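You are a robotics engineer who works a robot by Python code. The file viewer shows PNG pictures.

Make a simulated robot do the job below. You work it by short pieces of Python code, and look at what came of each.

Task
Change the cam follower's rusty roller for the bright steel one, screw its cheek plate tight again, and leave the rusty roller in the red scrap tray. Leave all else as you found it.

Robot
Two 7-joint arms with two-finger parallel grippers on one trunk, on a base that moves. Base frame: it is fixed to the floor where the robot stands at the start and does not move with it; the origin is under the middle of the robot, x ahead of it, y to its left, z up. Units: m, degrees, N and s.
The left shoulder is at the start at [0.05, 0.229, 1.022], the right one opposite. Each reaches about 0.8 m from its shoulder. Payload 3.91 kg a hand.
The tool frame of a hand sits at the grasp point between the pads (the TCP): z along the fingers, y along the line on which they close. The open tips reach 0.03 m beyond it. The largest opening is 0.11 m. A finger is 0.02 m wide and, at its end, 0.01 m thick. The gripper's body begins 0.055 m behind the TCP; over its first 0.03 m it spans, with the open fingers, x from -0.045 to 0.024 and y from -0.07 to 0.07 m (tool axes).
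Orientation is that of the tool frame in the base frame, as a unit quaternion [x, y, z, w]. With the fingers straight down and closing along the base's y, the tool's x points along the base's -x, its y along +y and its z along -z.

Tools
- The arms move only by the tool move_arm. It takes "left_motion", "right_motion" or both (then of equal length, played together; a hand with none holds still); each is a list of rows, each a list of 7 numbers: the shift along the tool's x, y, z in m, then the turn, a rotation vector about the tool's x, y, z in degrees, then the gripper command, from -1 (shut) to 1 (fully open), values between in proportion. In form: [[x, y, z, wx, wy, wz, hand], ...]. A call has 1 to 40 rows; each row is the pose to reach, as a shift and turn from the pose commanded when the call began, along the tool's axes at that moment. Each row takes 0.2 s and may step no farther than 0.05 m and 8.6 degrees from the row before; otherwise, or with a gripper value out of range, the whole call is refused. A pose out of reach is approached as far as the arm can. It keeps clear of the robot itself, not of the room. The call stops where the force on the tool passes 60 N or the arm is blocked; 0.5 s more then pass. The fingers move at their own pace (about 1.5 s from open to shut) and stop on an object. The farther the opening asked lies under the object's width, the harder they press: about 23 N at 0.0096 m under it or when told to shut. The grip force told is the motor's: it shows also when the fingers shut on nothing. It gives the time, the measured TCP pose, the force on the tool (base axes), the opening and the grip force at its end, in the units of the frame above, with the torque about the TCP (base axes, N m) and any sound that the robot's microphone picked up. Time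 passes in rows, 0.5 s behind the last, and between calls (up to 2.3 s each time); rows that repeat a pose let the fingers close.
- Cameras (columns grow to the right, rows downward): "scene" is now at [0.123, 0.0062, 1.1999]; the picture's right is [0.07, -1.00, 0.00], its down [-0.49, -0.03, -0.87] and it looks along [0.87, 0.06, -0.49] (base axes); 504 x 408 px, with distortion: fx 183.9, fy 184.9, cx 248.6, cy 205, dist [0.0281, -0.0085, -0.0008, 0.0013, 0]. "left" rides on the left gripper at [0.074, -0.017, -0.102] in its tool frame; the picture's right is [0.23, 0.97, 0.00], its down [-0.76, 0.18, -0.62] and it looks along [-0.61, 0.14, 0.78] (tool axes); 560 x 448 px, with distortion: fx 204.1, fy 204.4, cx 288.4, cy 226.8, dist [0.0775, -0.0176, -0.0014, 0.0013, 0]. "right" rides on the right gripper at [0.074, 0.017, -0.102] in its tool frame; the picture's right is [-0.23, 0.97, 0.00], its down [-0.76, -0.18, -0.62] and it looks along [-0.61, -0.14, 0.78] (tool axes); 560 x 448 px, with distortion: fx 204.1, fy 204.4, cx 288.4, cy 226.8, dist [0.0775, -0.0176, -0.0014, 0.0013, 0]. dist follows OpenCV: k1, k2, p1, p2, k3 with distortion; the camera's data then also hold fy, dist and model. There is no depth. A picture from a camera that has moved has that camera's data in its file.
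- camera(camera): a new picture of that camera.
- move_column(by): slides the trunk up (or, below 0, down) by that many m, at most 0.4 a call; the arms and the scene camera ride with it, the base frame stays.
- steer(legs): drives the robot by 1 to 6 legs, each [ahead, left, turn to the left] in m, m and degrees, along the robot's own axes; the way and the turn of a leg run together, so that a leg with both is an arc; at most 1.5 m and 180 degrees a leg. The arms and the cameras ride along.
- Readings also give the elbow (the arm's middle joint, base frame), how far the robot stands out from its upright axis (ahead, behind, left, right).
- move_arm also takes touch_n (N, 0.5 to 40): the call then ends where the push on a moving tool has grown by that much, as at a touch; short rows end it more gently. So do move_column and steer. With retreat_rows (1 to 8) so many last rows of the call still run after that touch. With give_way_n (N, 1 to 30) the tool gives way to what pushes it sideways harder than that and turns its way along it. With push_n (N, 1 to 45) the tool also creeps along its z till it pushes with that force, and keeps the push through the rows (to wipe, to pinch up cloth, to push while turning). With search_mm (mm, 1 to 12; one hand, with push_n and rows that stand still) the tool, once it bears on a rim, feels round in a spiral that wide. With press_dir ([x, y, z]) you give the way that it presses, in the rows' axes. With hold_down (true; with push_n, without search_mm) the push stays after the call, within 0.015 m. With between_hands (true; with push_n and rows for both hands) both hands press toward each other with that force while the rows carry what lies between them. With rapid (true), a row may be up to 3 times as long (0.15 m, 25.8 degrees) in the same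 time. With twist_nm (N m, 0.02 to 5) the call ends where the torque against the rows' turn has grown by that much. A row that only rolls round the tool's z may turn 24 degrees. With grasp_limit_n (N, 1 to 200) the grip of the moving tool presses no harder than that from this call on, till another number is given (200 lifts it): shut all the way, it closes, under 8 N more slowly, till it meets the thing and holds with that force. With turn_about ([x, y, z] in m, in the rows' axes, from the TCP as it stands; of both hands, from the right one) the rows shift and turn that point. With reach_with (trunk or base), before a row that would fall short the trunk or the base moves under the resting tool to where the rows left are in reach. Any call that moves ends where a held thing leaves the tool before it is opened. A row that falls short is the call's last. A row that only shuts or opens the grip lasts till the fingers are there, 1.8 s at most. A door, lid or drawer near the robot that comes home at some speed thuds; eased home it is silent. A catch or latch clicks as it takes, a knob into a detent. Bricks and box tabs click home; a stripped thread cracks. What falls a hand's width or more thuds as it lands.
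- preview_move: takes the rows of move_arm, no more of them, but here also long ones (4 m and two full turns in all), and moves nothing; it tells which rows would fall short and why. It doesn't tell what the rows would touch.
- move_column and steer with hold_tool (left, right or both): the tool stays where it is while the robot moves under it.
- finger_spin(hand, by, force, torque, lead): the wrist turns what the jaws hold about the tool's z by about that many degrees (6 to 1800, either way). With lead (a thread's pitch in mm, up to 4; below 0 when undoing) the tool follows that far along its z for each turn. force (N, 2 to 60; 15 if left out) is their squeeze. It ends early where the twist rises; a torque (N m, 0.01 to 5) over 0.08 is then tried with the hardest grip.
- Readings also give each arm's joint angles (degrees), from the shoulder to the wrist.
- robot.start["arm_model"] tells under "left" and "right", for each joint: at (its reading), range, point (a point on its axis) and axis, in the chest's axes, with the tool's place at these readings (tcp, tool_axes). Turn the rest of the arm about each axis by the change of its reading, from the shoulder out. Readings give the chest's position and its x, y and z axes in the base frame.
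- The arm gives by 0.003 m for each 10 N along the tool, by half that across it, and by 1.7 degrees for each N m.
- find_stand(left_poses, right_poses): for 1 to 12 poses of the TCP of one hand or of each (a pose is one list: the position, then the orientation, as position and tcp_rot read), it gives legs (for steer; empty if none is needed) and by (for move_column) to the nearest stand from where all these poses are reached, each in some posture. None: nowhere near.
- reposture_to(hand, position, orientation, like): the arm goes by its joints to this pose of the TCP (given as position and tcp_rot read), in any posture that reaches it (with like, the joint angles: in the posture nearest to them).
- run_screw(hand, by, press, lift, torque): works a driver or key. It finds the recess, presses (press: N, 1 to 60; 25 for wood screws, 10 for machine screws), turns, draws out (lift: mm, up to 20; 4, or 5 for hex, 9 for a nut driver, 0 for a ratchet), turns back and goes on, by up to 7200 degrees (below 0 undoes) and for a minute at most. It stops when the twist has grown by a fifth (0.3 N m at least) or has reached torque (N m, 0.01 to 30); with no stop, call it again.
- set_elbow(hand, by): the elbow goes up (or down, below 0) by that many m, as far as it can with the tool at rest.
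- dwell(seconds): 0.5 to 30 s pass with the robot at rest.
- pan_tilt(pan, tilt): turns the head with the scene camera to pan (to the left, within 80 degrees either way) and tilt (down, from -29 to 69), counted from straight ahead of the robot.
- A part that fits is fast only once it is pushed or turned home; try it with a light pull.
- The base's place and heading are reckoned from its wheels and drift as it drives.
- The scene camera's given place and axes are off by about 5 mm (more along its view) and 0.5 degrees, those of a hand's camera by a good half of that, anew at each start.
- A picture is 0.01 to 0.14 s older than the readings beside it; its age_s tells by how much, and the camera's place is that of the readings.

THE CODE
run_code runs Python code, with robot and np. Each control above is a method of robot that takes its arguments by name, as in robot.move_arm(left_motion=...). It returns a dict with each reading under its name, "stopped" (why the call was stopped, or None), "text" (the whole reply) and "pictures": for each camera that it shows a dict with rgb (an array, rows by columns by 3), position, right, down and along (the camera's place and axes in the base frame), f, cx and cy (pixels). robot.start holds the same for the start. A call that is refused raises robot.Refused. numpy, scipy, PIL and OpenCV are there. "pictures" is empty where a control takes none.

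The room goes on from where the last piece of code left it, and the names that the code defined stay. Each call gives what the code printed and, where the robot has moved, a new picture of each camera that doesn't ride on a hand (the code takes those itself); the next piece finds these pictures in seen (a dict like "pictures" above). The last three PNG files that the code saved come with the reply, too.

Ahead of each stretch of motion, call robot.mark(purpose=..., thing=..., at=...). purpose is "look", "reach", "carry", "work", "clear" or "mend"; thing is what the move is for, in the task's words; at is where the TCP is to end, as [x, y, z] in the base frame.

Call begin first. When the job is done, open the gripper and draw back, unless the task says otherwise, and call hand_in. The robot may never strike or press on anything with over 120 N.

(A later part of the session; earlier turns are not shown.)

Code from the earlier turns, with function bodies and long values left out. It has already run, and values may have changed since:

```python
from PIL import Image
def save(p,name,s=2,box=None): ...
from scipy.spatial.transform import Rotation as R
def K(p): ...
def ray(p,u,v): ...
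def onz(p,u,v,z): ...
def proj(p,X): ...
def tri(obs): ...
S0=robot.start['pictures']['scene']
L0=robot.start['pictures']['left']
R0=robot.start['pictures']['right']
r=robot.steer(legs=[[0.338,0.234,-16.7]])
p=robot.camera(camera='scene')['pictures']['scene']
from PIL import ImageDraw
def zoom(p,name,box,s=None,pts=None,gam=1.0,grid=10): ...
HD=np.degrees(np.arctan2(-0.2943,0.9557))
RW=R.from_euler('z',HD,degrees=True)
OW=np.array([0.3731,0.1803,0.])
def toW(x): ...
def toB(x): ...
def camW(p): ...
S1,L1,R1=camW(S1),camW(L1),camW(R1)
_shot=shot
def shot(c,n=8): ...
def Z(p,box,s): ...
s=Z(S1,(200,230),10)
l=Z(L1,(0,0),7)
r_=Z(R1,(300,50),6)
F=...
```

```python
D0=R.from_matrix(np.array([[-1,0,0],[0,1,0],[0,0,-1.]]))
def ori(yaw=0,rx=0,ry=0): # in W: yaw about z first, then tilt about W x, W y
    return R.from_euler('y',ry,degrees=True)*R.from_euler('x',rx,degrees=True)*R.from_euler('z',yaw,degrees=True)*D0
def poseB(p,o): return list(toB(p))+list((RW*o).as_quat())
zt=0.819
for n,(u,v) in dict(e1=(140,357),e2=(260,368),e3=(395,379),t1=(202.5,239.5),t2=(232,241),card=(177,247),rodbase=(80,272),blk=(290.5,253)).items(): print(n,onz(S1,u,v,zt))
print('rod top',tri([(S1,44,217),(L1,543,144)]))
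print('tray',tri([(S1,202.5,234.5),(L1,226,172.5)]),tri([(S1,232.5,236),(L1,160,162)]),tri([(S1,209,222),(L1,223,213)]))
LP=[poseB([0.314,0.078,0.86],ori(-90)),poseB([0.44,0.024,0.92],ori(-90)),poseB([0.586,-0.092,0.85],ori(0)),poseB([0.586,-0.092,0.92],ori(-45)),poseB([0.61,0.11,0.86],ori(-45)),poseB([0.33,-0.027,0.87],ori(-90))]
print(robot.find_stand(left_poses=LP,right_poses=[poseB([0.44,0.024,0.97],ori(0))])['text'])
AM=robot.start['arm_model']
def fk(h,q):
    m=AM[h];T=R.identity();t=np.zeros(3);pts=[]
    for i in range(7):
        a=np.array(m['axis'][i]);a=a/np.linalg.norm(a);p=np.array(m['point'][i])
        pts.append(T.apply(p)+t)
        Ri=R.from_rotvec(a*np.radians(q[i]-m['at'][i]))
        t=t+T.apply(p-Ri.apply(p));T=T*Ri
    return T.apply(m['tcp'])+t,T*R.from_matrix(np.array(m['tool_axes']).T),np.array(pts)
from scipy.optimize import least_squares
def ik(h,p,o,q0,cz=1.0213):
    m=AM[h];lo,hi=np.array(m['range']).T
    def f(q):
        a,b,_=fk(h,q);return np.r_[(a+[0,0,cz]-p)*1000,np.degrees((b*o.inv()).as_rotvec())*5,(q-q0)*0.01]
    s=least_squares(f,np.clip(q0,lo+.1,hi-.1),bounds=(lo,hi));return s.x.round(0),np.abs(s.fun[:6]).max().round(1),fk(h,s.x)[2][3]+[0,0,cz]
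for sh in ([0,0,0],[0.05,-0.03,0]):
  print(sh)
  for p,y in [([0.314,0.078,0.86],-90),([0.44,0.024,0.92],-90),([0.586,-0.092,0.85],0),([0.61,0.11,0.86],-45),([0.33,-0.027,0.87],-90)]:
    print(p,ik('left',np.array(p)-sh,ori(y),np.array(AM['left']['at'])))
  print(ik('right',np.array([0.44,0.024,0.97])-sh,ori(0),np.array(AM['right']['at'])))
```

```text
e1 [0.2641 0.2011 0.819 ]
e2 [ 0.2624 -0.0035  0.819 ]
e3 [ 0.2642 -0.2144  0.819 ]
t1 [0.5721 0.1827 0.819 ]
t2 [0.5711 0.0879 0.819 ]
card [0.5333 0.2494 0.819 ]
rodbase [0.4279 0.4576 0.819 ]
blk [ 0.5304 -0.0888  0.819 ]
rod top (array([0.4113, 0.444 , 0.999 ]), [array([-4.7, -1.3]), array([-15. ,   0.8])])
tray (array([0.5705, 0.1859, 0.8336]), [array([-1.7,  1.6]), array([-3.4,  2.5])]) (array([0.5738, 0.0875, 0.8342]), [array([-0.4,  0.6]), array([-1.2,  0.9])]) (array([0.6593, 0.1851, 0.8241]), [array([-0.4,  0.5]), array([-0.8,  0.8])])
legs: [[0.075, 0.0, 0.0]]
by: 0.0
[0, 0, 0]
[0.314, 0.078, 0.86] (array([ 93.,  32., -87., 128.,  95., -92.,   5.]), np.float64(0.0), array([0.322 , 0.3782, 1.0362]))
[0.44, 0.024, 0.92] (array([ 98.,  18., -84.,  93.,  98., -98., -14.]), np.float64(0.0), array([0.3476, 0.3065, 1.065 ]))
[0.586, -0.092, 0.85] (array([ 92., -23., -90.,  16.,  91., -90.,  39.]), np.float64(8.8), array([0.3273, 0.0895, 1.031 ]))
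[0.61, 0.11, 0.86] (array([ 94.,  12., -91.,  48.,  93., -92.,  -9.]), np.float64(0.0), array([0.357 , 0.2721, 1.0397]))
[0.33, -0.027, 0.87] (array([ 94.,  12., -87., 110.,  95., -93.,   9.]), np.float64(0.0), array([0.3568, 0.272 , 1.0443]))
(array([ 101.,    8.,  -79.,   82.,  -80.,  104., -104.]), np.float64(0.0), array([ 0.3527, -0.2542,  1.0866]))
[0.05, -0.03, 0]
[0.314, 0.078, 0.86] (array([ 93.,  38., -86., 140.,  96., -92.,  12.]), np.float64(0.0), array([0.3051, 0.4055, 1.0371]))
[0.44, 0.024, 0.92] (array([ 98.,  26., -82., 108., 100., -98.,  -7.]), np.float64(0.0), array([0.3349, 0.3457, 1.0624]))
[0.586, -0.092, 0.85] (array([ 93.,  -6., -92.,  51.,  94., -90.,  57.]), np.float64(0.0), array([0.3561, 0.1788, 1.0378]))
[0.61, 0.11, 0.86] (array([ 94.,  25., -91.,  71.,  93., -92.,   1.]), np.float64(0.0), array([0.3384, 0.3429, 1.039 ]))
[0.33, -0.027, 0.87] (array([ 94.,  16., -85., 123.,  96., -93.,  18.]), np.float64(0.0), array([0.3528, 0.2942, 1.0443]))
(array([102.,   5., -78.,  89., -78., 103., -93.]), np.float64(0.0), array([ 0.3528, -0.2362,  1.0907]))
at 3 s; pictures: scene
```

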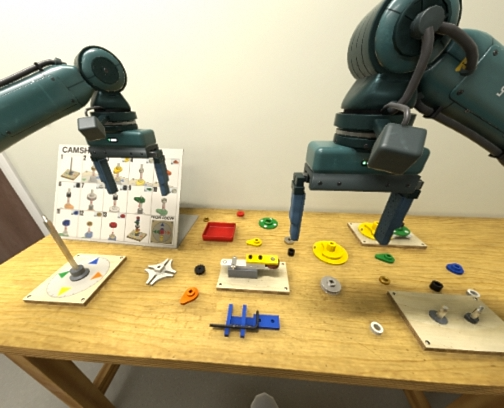

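```python
R0w=camW(R0)
print('table corner',onz(R0w,85,217,zt),onz(R0w,0,80,zt),'foot',onz(R0w,192,108,0),onz(R0w,222,142,0))
sh=np.array([0.02,-0.08,0])
for p,y in [([0.314,0.078,0.86],-90),([0.44,0.024,0.92],-90),([0.586,-0.092,0.85],0),([0.61,0.13,0.86],-45),([0.33,-0.027,0.87],-90)]:
    print(p,ik('left',np.array(p)-sh,ori(y),np.array(AM['left']['at'])))
print(ik('right',np.array([0.44,0.024,0.97])-sh,ori(0),np.array(AM['right']['at'])))
for t in (45,55,70,90):
    oL=ori(-90,rx=-t);oR=ori(0,rx=90-t)
    pL=np.array([0.33,0.0,0.95]);pR=pL+oL.apply([-0.065,0,0.025])
    print(t,oL.apply([0,0,1]),oL.apply([1,0,0]),oR.apply([0,0,1]),ik('left',pL-sh,oL,np.array([93,40,-87,128,95,-92,5.])),ik('right',pR-sh,oR,np.array(AM['right']['at'])))
zoom(L1,'l.png',(110,150,240,260),9,gam=0.6)
zoom(L1,'l2.png',(330,180,460,300),9,gam=0.6)
```

```text
table corner [ 0.2527 -0.6757  0.819 ] [ 0.0306 -0.665   0.819 ] foot [ 0.1968 -0.7437  0.    ] [ 0.3418 -0.6225  0.    ]
[0.314, 0.078, 0.86] (array([ 94.,  51., -87., 138.,  96., -92.,  -3.]), np.float64(0.0), array([0.2609, 0.4565, 1.037 ]))
[0.44, 0.024, 0.92] (array([ 98.,  33., -83., 106.,  99., -99., -16.]), np.float64(0.0), array([0.3176, 0.3821, 1.0594]))
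[0.586, -0.092, 0.85] (array([ 93.,  -0., -92.,  50.,  94., -90.,  50.]), np.float64(0.0), array([0.3594, 0.2063, 1.0369]))
[0.61, 0.13, 0.86] (array([ 94.,  29., -91.,  63.,  93., -92., -11.]), np.float64(0.0), array([0.3305, 0.3613, 1.0386]))
[0.33, -0.027, 0.87] (array([ 94.,  27., -86., 125.,  96., -93.,   8.]), np.float64(0.0), array([0.3345, 0.352 , 1.0414]))
(array([ 104.,   -5.,  -81.,   72.,  -79.,  102., -100.]), np.float64(0.0), array([ 0.3476, -0.1808,  1.0962]))
45 [ 0.     -0.7071 -0.7071] [-0.      0.7071 -0.7071] [ 0.      0.7071 -0.7071] (array([ 84.,  61., -68., 136., 112., -60., -17.]), np.float64(0.0), array([0.2172, 0.4906, 1.0104])) (array([ 80.,  35., -59., 129., -84.,  70., -85.]), np.float64(0.0), array([ 0.313 , -0.3905,  0.9857]))
55 [-0.     -0.8192 -0.5736] [-0.      0.5736 -0.8192] [ 0.      0.5736 -0.8192] (array([ 78.,  66., -68., 137., 116., -50., -26.]), np.float64(0.0), array([0.1907, 0.505 , 0.9991])) (array([ 88.,  28., -62., 124., -80.,  78., -82.]), np.float64(0.0), array([ 0.3314, -0.3607,  1.0226]))
70 [ 0.     -0.9397 -0.342 ] [-0.      0.342  -0.9397] [ 0.      0.342  -0.9397] (array([ 64.,  71., -63., 137., 129., -38., -46.]), np.float64(0.0), array([0.1597, 0.5163, 0.9778])) (array([ 99.,  18., -67., 114., -75.,  90., -80.]), np.float64(0.0), array([ 0.3453, -0.3097,  1.0746]))
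90 [ 0. -1. -0.] [-0.  0. -1.] [ 0.  0. -1.] (array([  9.,  34.,  -7., 135., 112., -62., -44.]), np.float64(0.0), array([0.1086, 0.4026, 0.7705])) (array([108.,   4., -73.,  99., -68., 104., -80.]), np.float64(0.0), array([ 0.3428, -0.233 ,  1.1251]))
l.png box (110, 150, 240, 260) s 9
l2.png box (330, 180, 460, 300) s 9
at 3 s; pictures: l.png, l2.png
```

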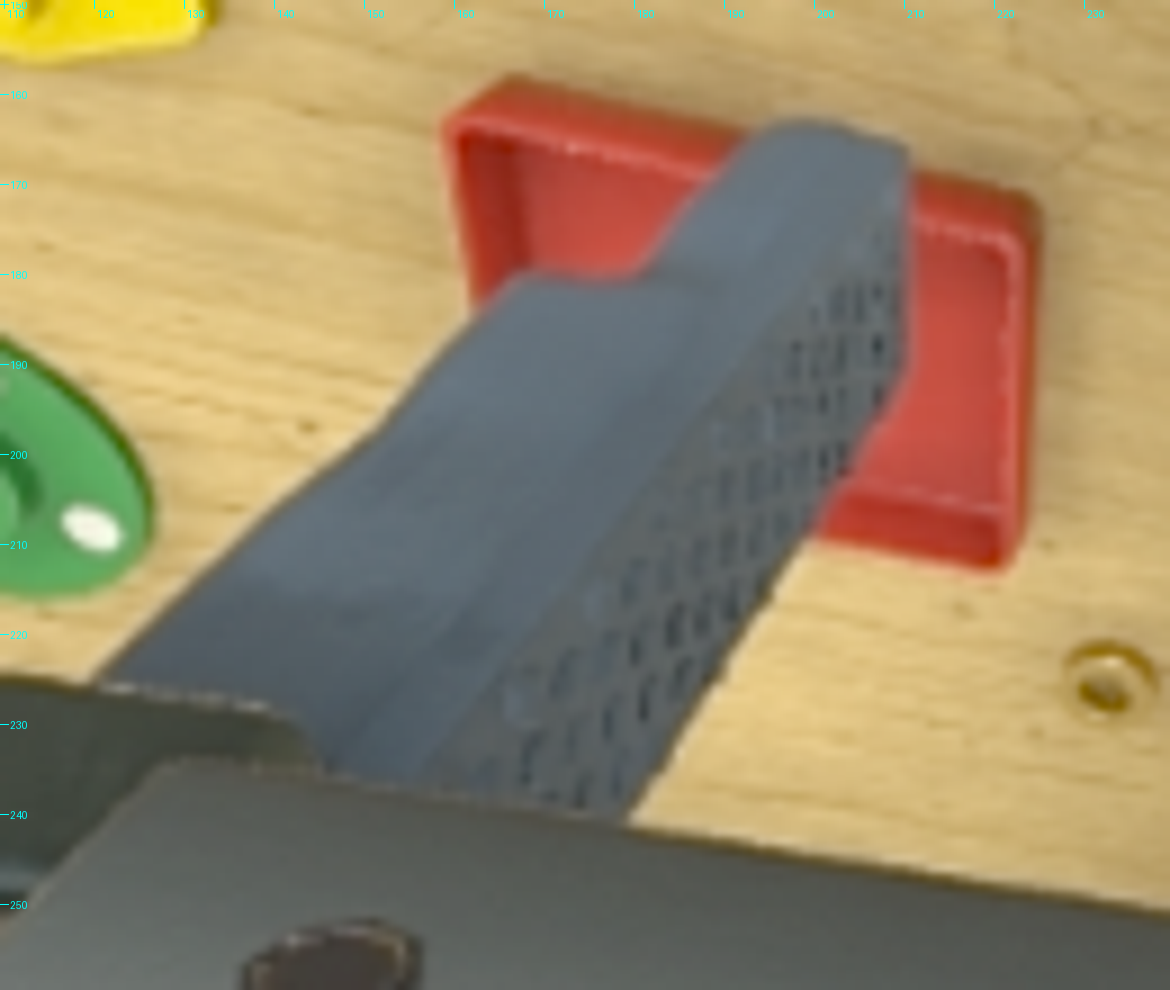

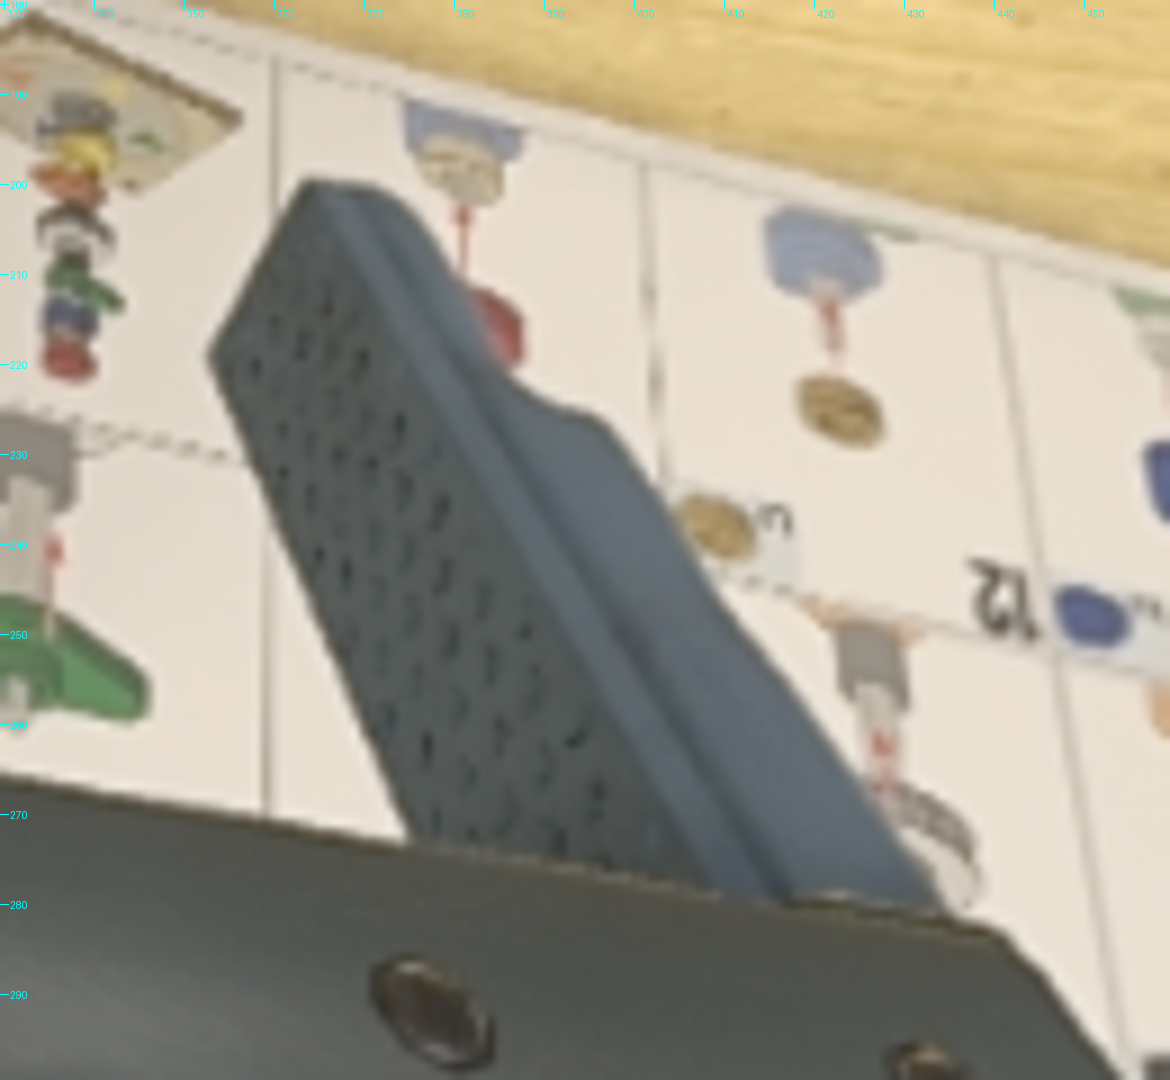

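```python
LOG=[]
def upd(r,show=True):
    global ST
    ST=r;LOG.append(r)
    if show:
        print('stopped:',r['stopped'],'clock',r['clock'])
        for h in('left','right'):
            p,o=cur(h);print(h,p,'ypr',(o*D0.inv()).as_euler('zxy',degrees=True).round(1),'F',RW.inv().apply(np.array(r[h+'_wrist_force'],float)).round(1),'M',RW.inv().apply(np.array(r[h+'_moment'],float)).round(3),'w',r[h+'_gripper_width'],r[h+'_gripper_force'],'q',r[h+'_joint angles'])
        known=('clock','left_','right_','trunk travel','robot x','stands out','chest','head pan')
        for ln in r['text'].split('\n'):
            if not ln.startswith(known): print('>>',ln)
    return r
def cur(h,r=None):
    r=r or ST
    return toW(r[h+'_position']),RW.inv()*R.from_quat(r[h+'_tcp_rot'])
def camT(h,p):
    a,o=cur(h);return o.inv().apply(p['position']-a),o.inv().apply(np.array([p['right'],p['down'],p['along']]))
upd(r,False)
print(camT('left',L1),camT('right',R1))
robot.mark(purpose="reach",thing="cam follower",at=list(toB(cur('left')[0]+[0.01,-0.08,0])))
upd(robot.steer(legs=[[0.01,-0.08,0]]))
print(ST['text'])
S2=shot('scene');L2=shot('left');R2=shot('right')
print(camT('left',L2),camT('right',R2))
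save(L2,'l.png');save(R2,'r.png')
```

```text
(array([ 0.0748, -0.016 , -0.1041]), array([[ 0.2281,  0.9736,  0.0001],
       [-0.7618,  0.1786, -0.6227],
       [-0.6063,  0.1419,  0.7824]])) (array([ 0.0731,  0.017 , -0.1012]), array([[-0.2273,  0.9739, -0.0031],
       [-0.7616, -0.1796, -0.6226],
       [-0.6069, -0.1391,  0.7825]]))
stopped: None clock 4.4
left [0.4847 0.1962 1.0589] ypr [-0.  0.  0.] F [ 0.9 -0.5  0.1] M [-0.019 -0.006 -0.01 ] w 0.1099 0.0 q [114.0, 46.3, -83.5, 83.1, 104.8, -115.2, 41.1]
right [ 0.3461 -0.1866  1.0644] ypr [-0.1 -0.1 -0. ] F [-0.   0.1  0.4] M [ 0.004  0.022 -0.04 ] w 0.1102 0.1 q [108.7, 31.0, -65.6, 108.6, -61.4, 115.2, -92.2]
clock: 4.4
left_position: [0.8941, 0.2252, 1.0589]
left_tcp_rot: [0.149, 0.989, 0.0, 0.0]
left_wrist_force: [0.7, -0.7, 0.1]
left_moment: [-0.02, 0.0, -0.01]
left_gripper_width: 0.1099
left_gripper_force: 0.0
left_joint angles: [114.0, 46.3, -83.5, 83.1, 104.8, -115.2, 41.1]
left_elbow: [0.7379, 0.4459, 1.1179]
right_position: [0.649, -0.0999, 1.0644]
right_tcp_rot: [0.15, 0.989, -0.001, 0.0]
right_wrist_force: [0.0, 0.1, 0.4]
right_moment: [0.01, 0.02, -0.04]
right_gripper_width: 0.1102
right_gripper_force: 0.1
right_joint angles: [108.7, 31.0, -65.6, 108.6, -61.4, 115.2, -92.2]
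right_elbow: [0.5434, -0.3483, 1.1177]
trunk travel left (down, up): [-0.242, 0.261]
robot x, y, heading: [0.3572, 0.1022, -16.9]
stands out: [0.522, 0.295, 0.504, 0.44]
chest position: [0.3593, 0.0996, 1.0214]
chest axes: [[0.9552, -0.2959, 0.0001], [0.2959, 0.9552, -0.0002], [0.0, 0.0002, 1.0]]
head pan, tilt: [3.8, 29.1]
(array([ 0.0732, -0.016 , -0.1029]), array([[ 0.2274,  0.9738,  0.    ],
       [-0.7616,  0.1779, -0.6231],
       [-0.6068,  0.1417,  0.7822]])) (array([ 0.0728,  0.0171, -0.1018]), array([[-0.2284,  0.9735, -0.002 ],
       [-0.7619, -0.1799, -0.6222],
       [-0.6061, -0.1407,  0.783 ]]))
at 4 s; pictures: scene, l.png, r.png
```

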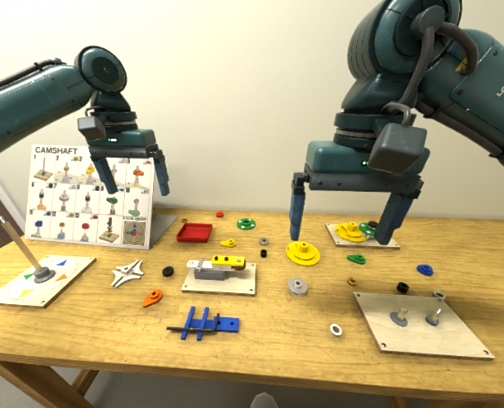

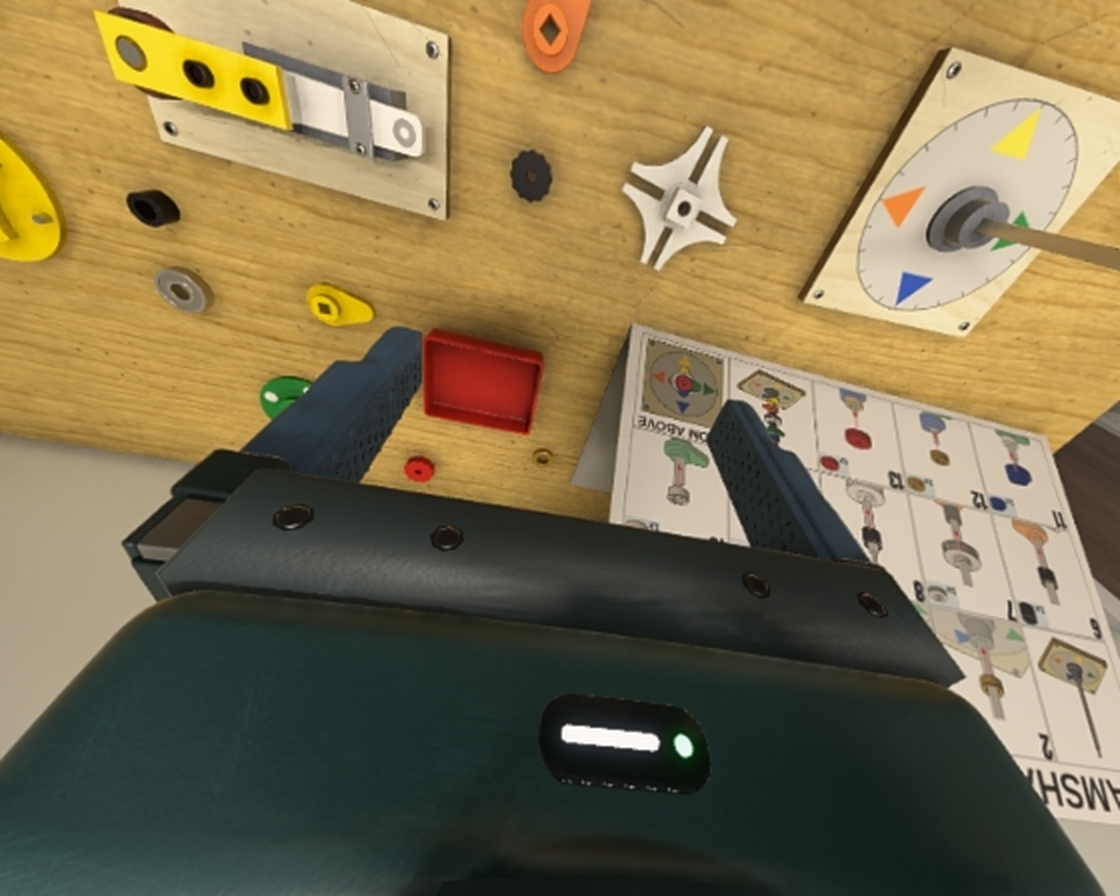

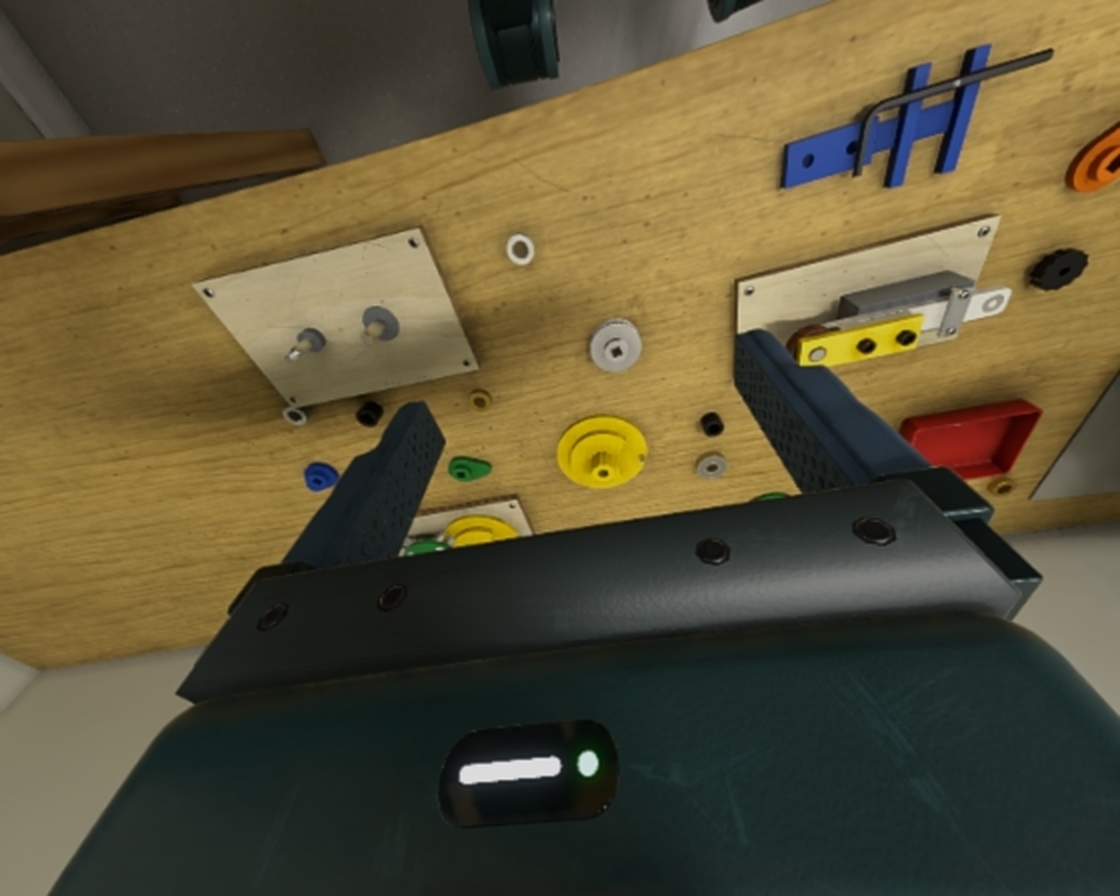

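```python
def camR(p):
    M=np.array([p['right'],p['down'],p['along']]).T;U,_,V=np.linalg.svd(M);return R.from_matrix(U@V)
for a,b,c in((camW(S0),camW(L0),camW(R0)),(S1,L1,R1),(S2,L2,R2)):
    print(camR(a).inv().apply(b['position']-a['position']),camR(a).inv().apply(c['position']-a['position']),a['position'][2],b['position'][2],c['position'][2])
CMD={h:(cur(h)[0],ori(0)) for h in('left','right')};GR={'left':1.,'right':1.}
def g(w): return float(np.clip(w/0.055-1,-1,1))
def path(h,wps,v=0.035,w=7.5,n=None,nmin=2):
    # wps: list of (pos,ori); rounded corners, eased; gives poses
    P=[CMD[h]]+[(np.array(p,float),o) for p,o in wps]
    seg=[max(np.linalg.norm(b[0]-a[0])/v,np.degrees((a[1].inv()*b[1]).magnitude())/w,1e-6) for a,b in zip(P,P[1:])]
    T=np.r_[0,np.cumsum(seg)]
    def at(t):
        t=np.clip(t,0,T[-1]);i=min(np.searchsorted(T,t,side='right')-1,len(seg)-1);f=(t-T[i])/seg[i];a,b=P[i],P[i+1]
        return a[0]+f*(b[0]-a[0]),a[1]*R.from_rotvec(f*(a[1].inv()*b[1]).as_rotvec())
    if n is None: n=max(nmin,int(np.ceil(T[-1]+1.2)))
    wt=np.ones(n)
    if n>2: wt[0]=.5;wt[-1]=.35
    ts=np.cumsum(wt)/wt.sum()*T[-1];out=[]
    for t in ts:
        d=min(0.5,t,T[-1]-t);out.append((np.mean([at(t+k*d)[0] for k in(-1,-.5,0,.5,1)],0),at(t)[1]))
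    return out
def rows(h,poses,gr=None):
    p0,o0=CMD[h];out=[]
    if gr is None: gr=GR[h]
    G=gr if np.ndim(gr) else [gr]*len(poses)
    for (p,o),gg in zip(poses,G):
        out.append([float(x) for x in np.r_[o0.inv().apply(p-p0),np.degrees((o0.inv()*o).as_rotvec()),gg]])
    return out
def go(L=None,Rr=None,gl=None,gr=None,v=0.035,w=7.5,n=None,show=True,prev=False,**kw):
    hs={h:(x,gg) for h,x,gg in(('left',L,gl),('right',Rr,gr)) if x is not None}
    if n is None: n=max(len(path(h,x,v,w)) for h,(x,gg) in hs.items())
    ps={h:path(h,x,v,w,n) for h,(x,gg) in hs.items()}
    a={h+'_motion':rows(h,ps[h],hs[h][1]) for h in hs}
    if prev: print(robot.preview_move(**a)['text']);return
    r=upd(robot.move_arm(**a,**kw),show)
    for h in hs:
        GR[h]=a[h+'_motion'][-1][6]
        CMD[h]=ps[h][-1] if not r['stopped'] else cur(h)
    return r
V={}
def view(name,c,n=6):
    p=shot(c,n);p['cam']=c
    if c!='scene': p['tcp']=cur(c);p['cmd']=CMD[c];p['w']=ST[c+'_gripper_width']
    V[name]=p;return p
for nm,p,c in(('S2',S2,'scene'),('L2',L2,'left'),('R2',R2,'right')):
    p['cam']=c;V[nm]=p
    if c!='scene': p['tcp']=cur(c);p['cmd']=CMD[c];p['w']=ST[c+'_gripper_width']
robot.mark(purpose="reach",thing="hex key",at=list(toB([0.314,0.078,0.857])))
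go(L=[([0.375,0.105,0.975],ori(-55))],gl=g(0.03))
p=view('L3','left');save(p,'l3.png');print(camT('left',p)[0],CMD['left'][1].inv().apply(p['position']-CMD['left'][0]))
go(L=[([0.314,0.078,0.895],ori(-90))])
p=view('L4','left');save(p,'l4.png');print(camT('left',p)[0],CMD['left'][1].inv().apply(p['position']-CMD['left'][0]))
```

```text
[-0.2354 -0.1102  0.2747] [ 0.1034 -0.0346  0.1323] 1.1999000000000002 1.1626000000000003 1.1658000000000002
[-0.236  -0.1095  0.273 ] [ 0.104  -0.0349  0.1321] 1.1998000000000002 1.1626000000000003 1.1660000000000001
[-0.236  -0.1095  0.2748] [ 0.1038 -0.0352  0.1326] 1.1998000000000002 1.1618000000000002 1.1661000000000001
stopped: None clock 6.7
left [0.3756 0.1038 0.9754] ypr [-54.9   0.1  -0. ] F [ 0.2 -0.7 -0.6] M [-0.007 -0.013  0.   ] w 0.03 0.1 q [114.3, 50.3, -89.4, 118.1, 112.8, -99.5, 14.8]
right [ 0.3462 -0.1871  1.0643] ypr [-0.1 -0.1 -0. ] F [ 0.1 -0.5  0.2] M [-0.007 -0.044  0.01 ] w 0.1102 0.0 q [108.8, 30.9, -65.6, 108.5, -61.3, 115.2, -92.2]
>> left joints allow a turn about the tool's z of: [190.0, -180.0]
[ 0.0755 -0.0169 -0.1044] [ 0.074  -0.0174 -0.1049]
stopped: None clock 8.4
left [0.314  0.0771 0.8947] ypr [-90.1  -0.    0.2] F [ 0.5 -0.6 -0.8] M [0.016 0.015 0.   ] w 0.03 0.0 q [104.8, 50.5, -91.0, 135.0, 104.2, -90.7, -5.5]
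right [ 0.3461 -0.1871  1.0644] ypr [-0.1 -0.1 -0. ] F [-0.2 -1.3  0.3] M [-0.041 -0.002  0.   ] w 0.1102 0.0 q [108.7, 31.0, -65.6, 108.7, -61.4, 115.2, -92.2]
>> left joints allow a turn about the tool's z of: [170.0, -180.0]
[ 0.0748 -0.0181 -0.1033] [ 0.0741 -0.0176 -0.103 ]
at 8 s; pictures: scene, l3.png, l4.png
```

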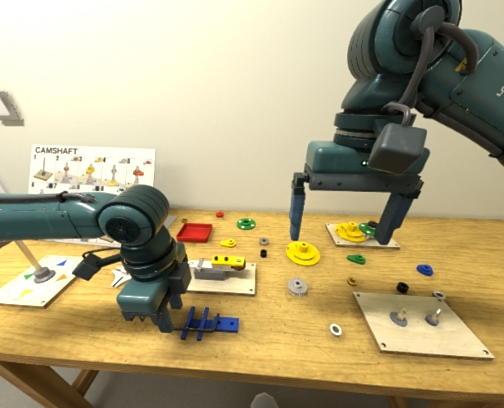

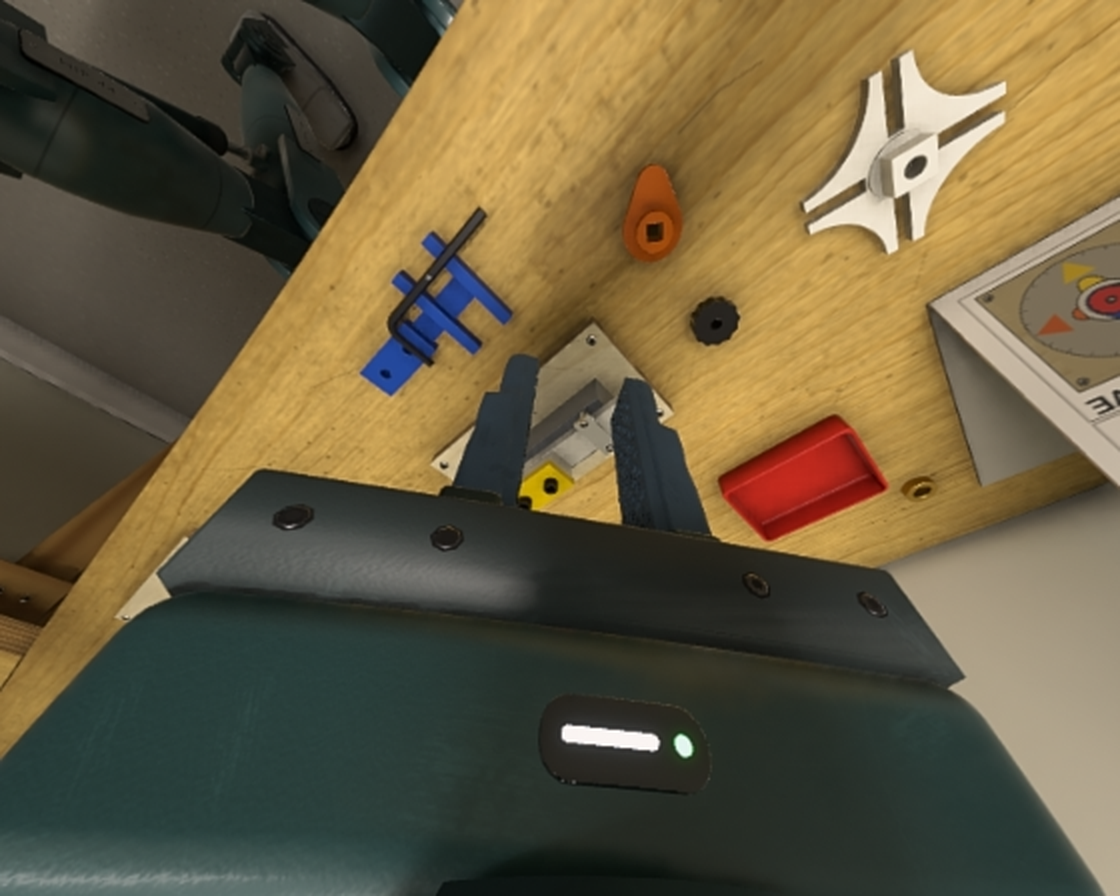

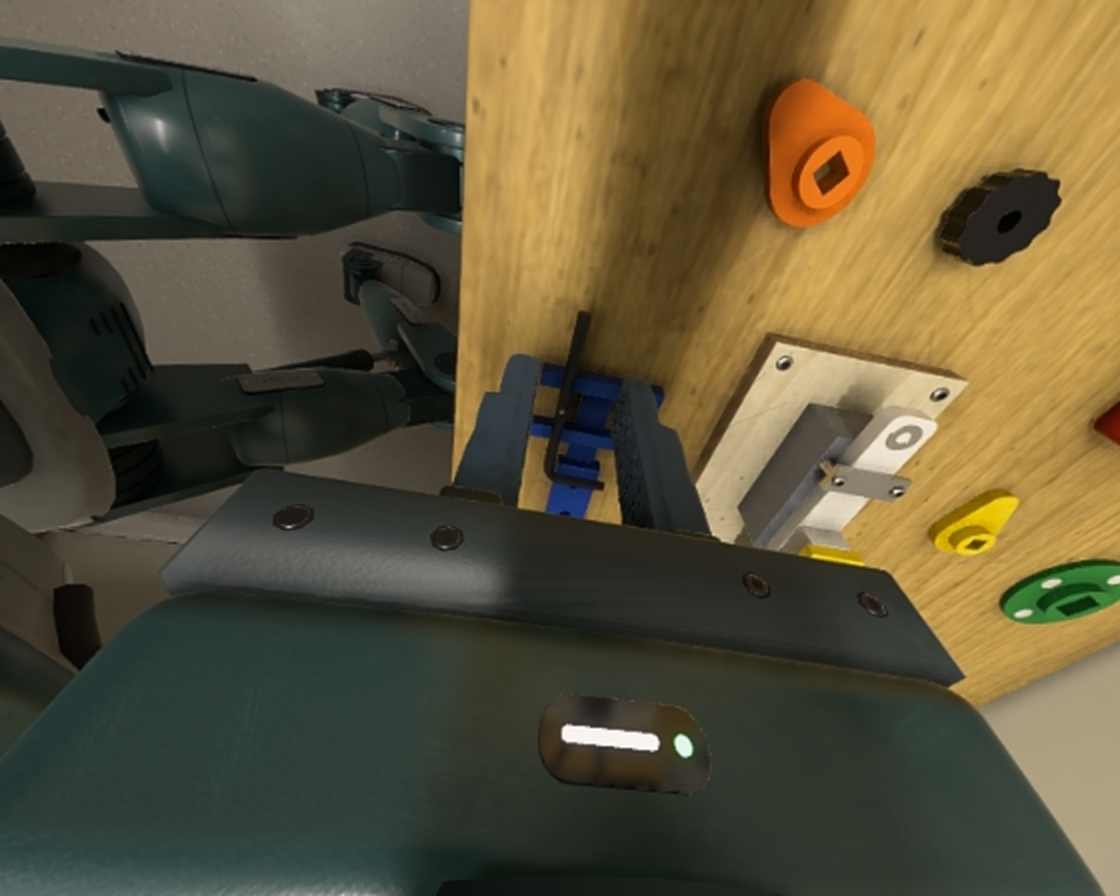

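```python
zoom(V['L3'],'a.png',(170,90,350,265),7,gam=0.7)
zoom(V['L4'],'b.png',(235,145,345,265),10,gam=0.5)
zoom(V['L4'],'c.png',(370,70,530,290),6,gam=0.8)
```

```text
a.png box (170, 90, 350, 265) s 7
b.png box (235, 145, 345, 265) s 10
c.png box (370, 70, 530, 290) s 6
at 8 s; pictures: a.png, b.png, c.png
```

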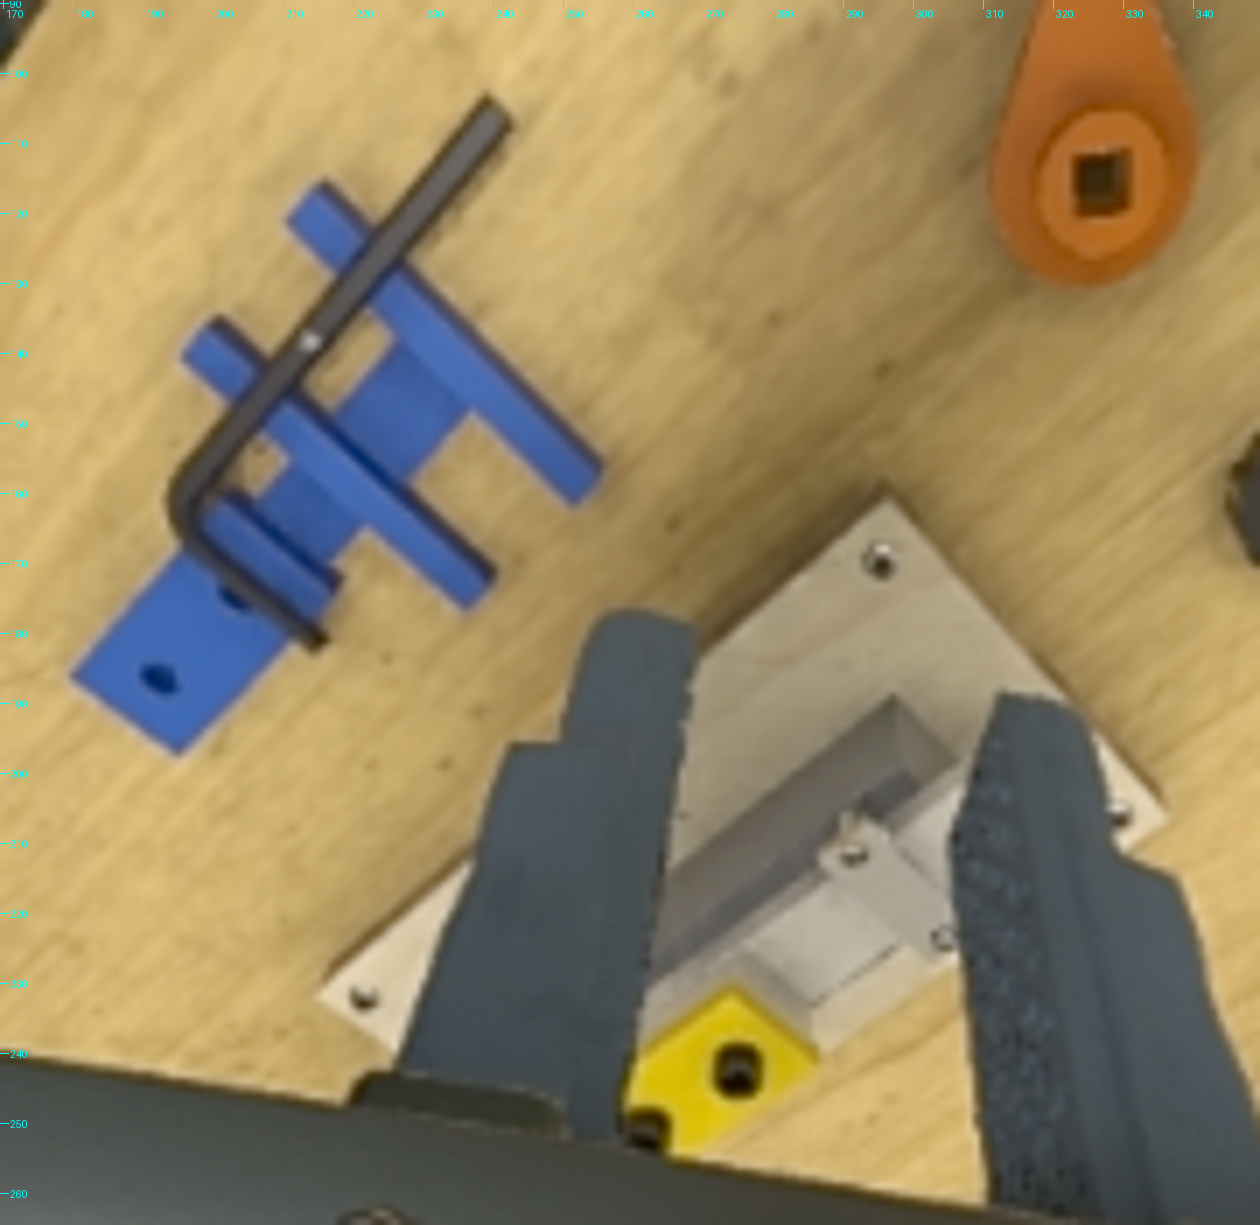

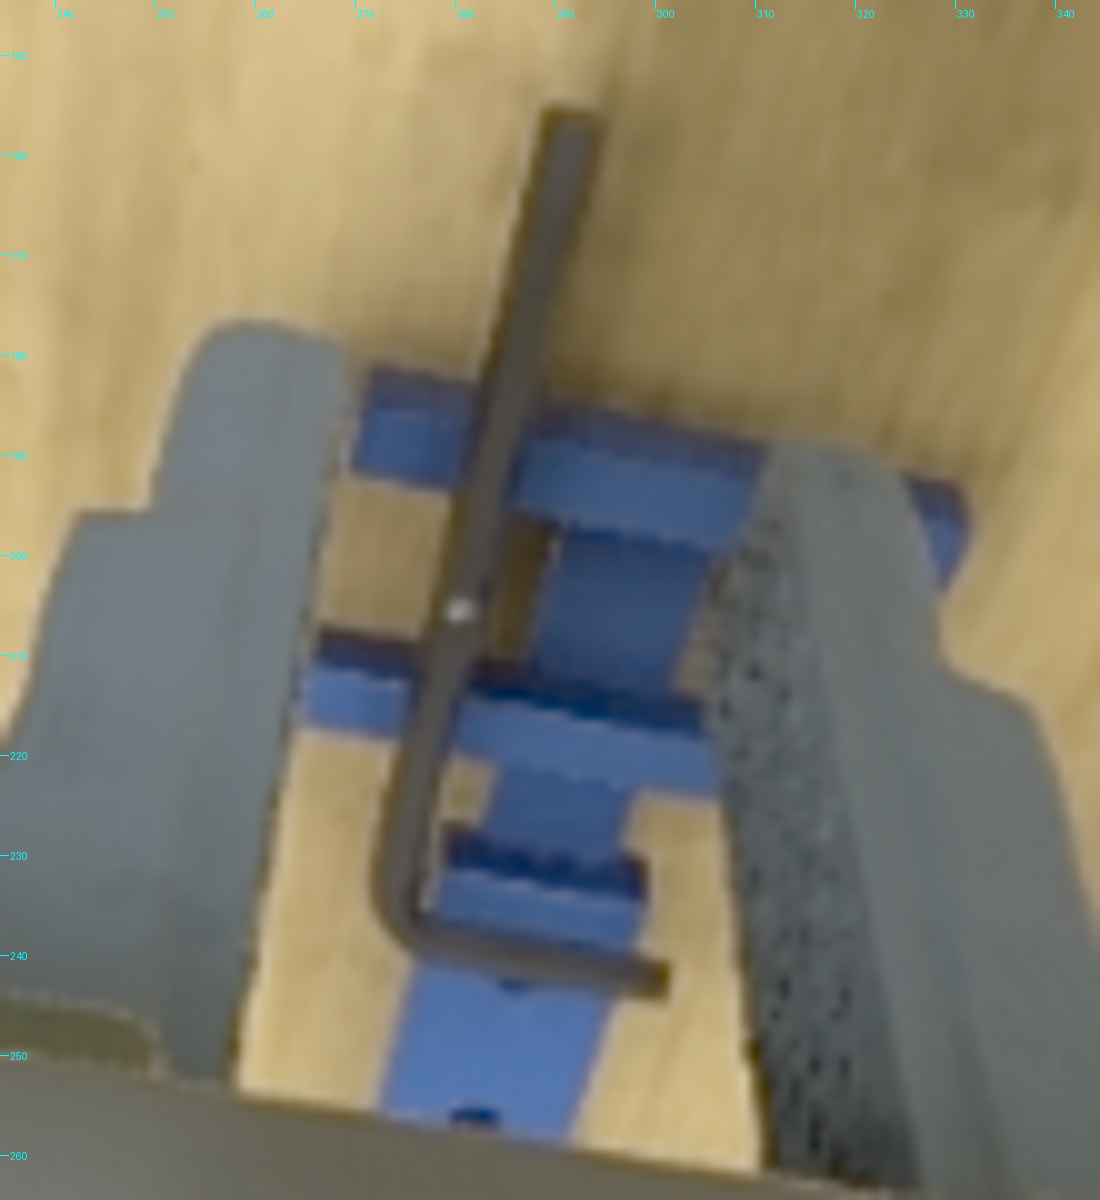

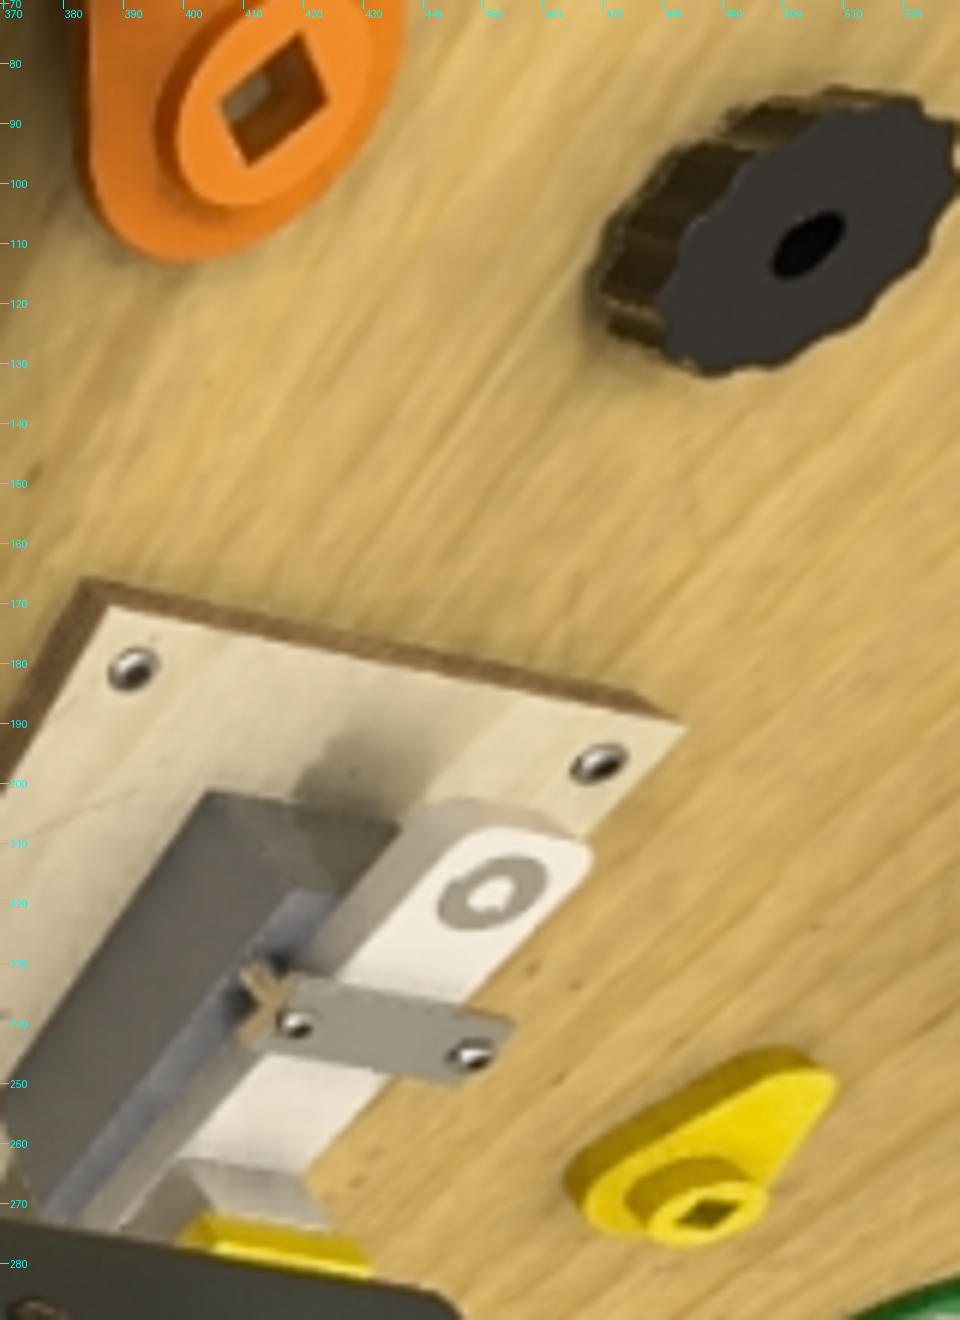

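```python
zoom(V['L2'],'a.png',(40,0,290,170),6,gam=0.8)
zoom(V['R2'],'b.png',(340,15,550,245),6,gam=0.7)
zoom(V['S2'],'c.png',(140,230,280,345),10,gam=0.9)
```

```text
a.png box (40, 0, 290, 170) s 6
b.png box (340, 15, 550, 245) s 6
c.png box (140, 230, 280, 345) s 10
at 8 s; pictures: a.png, b.png, c.png
```

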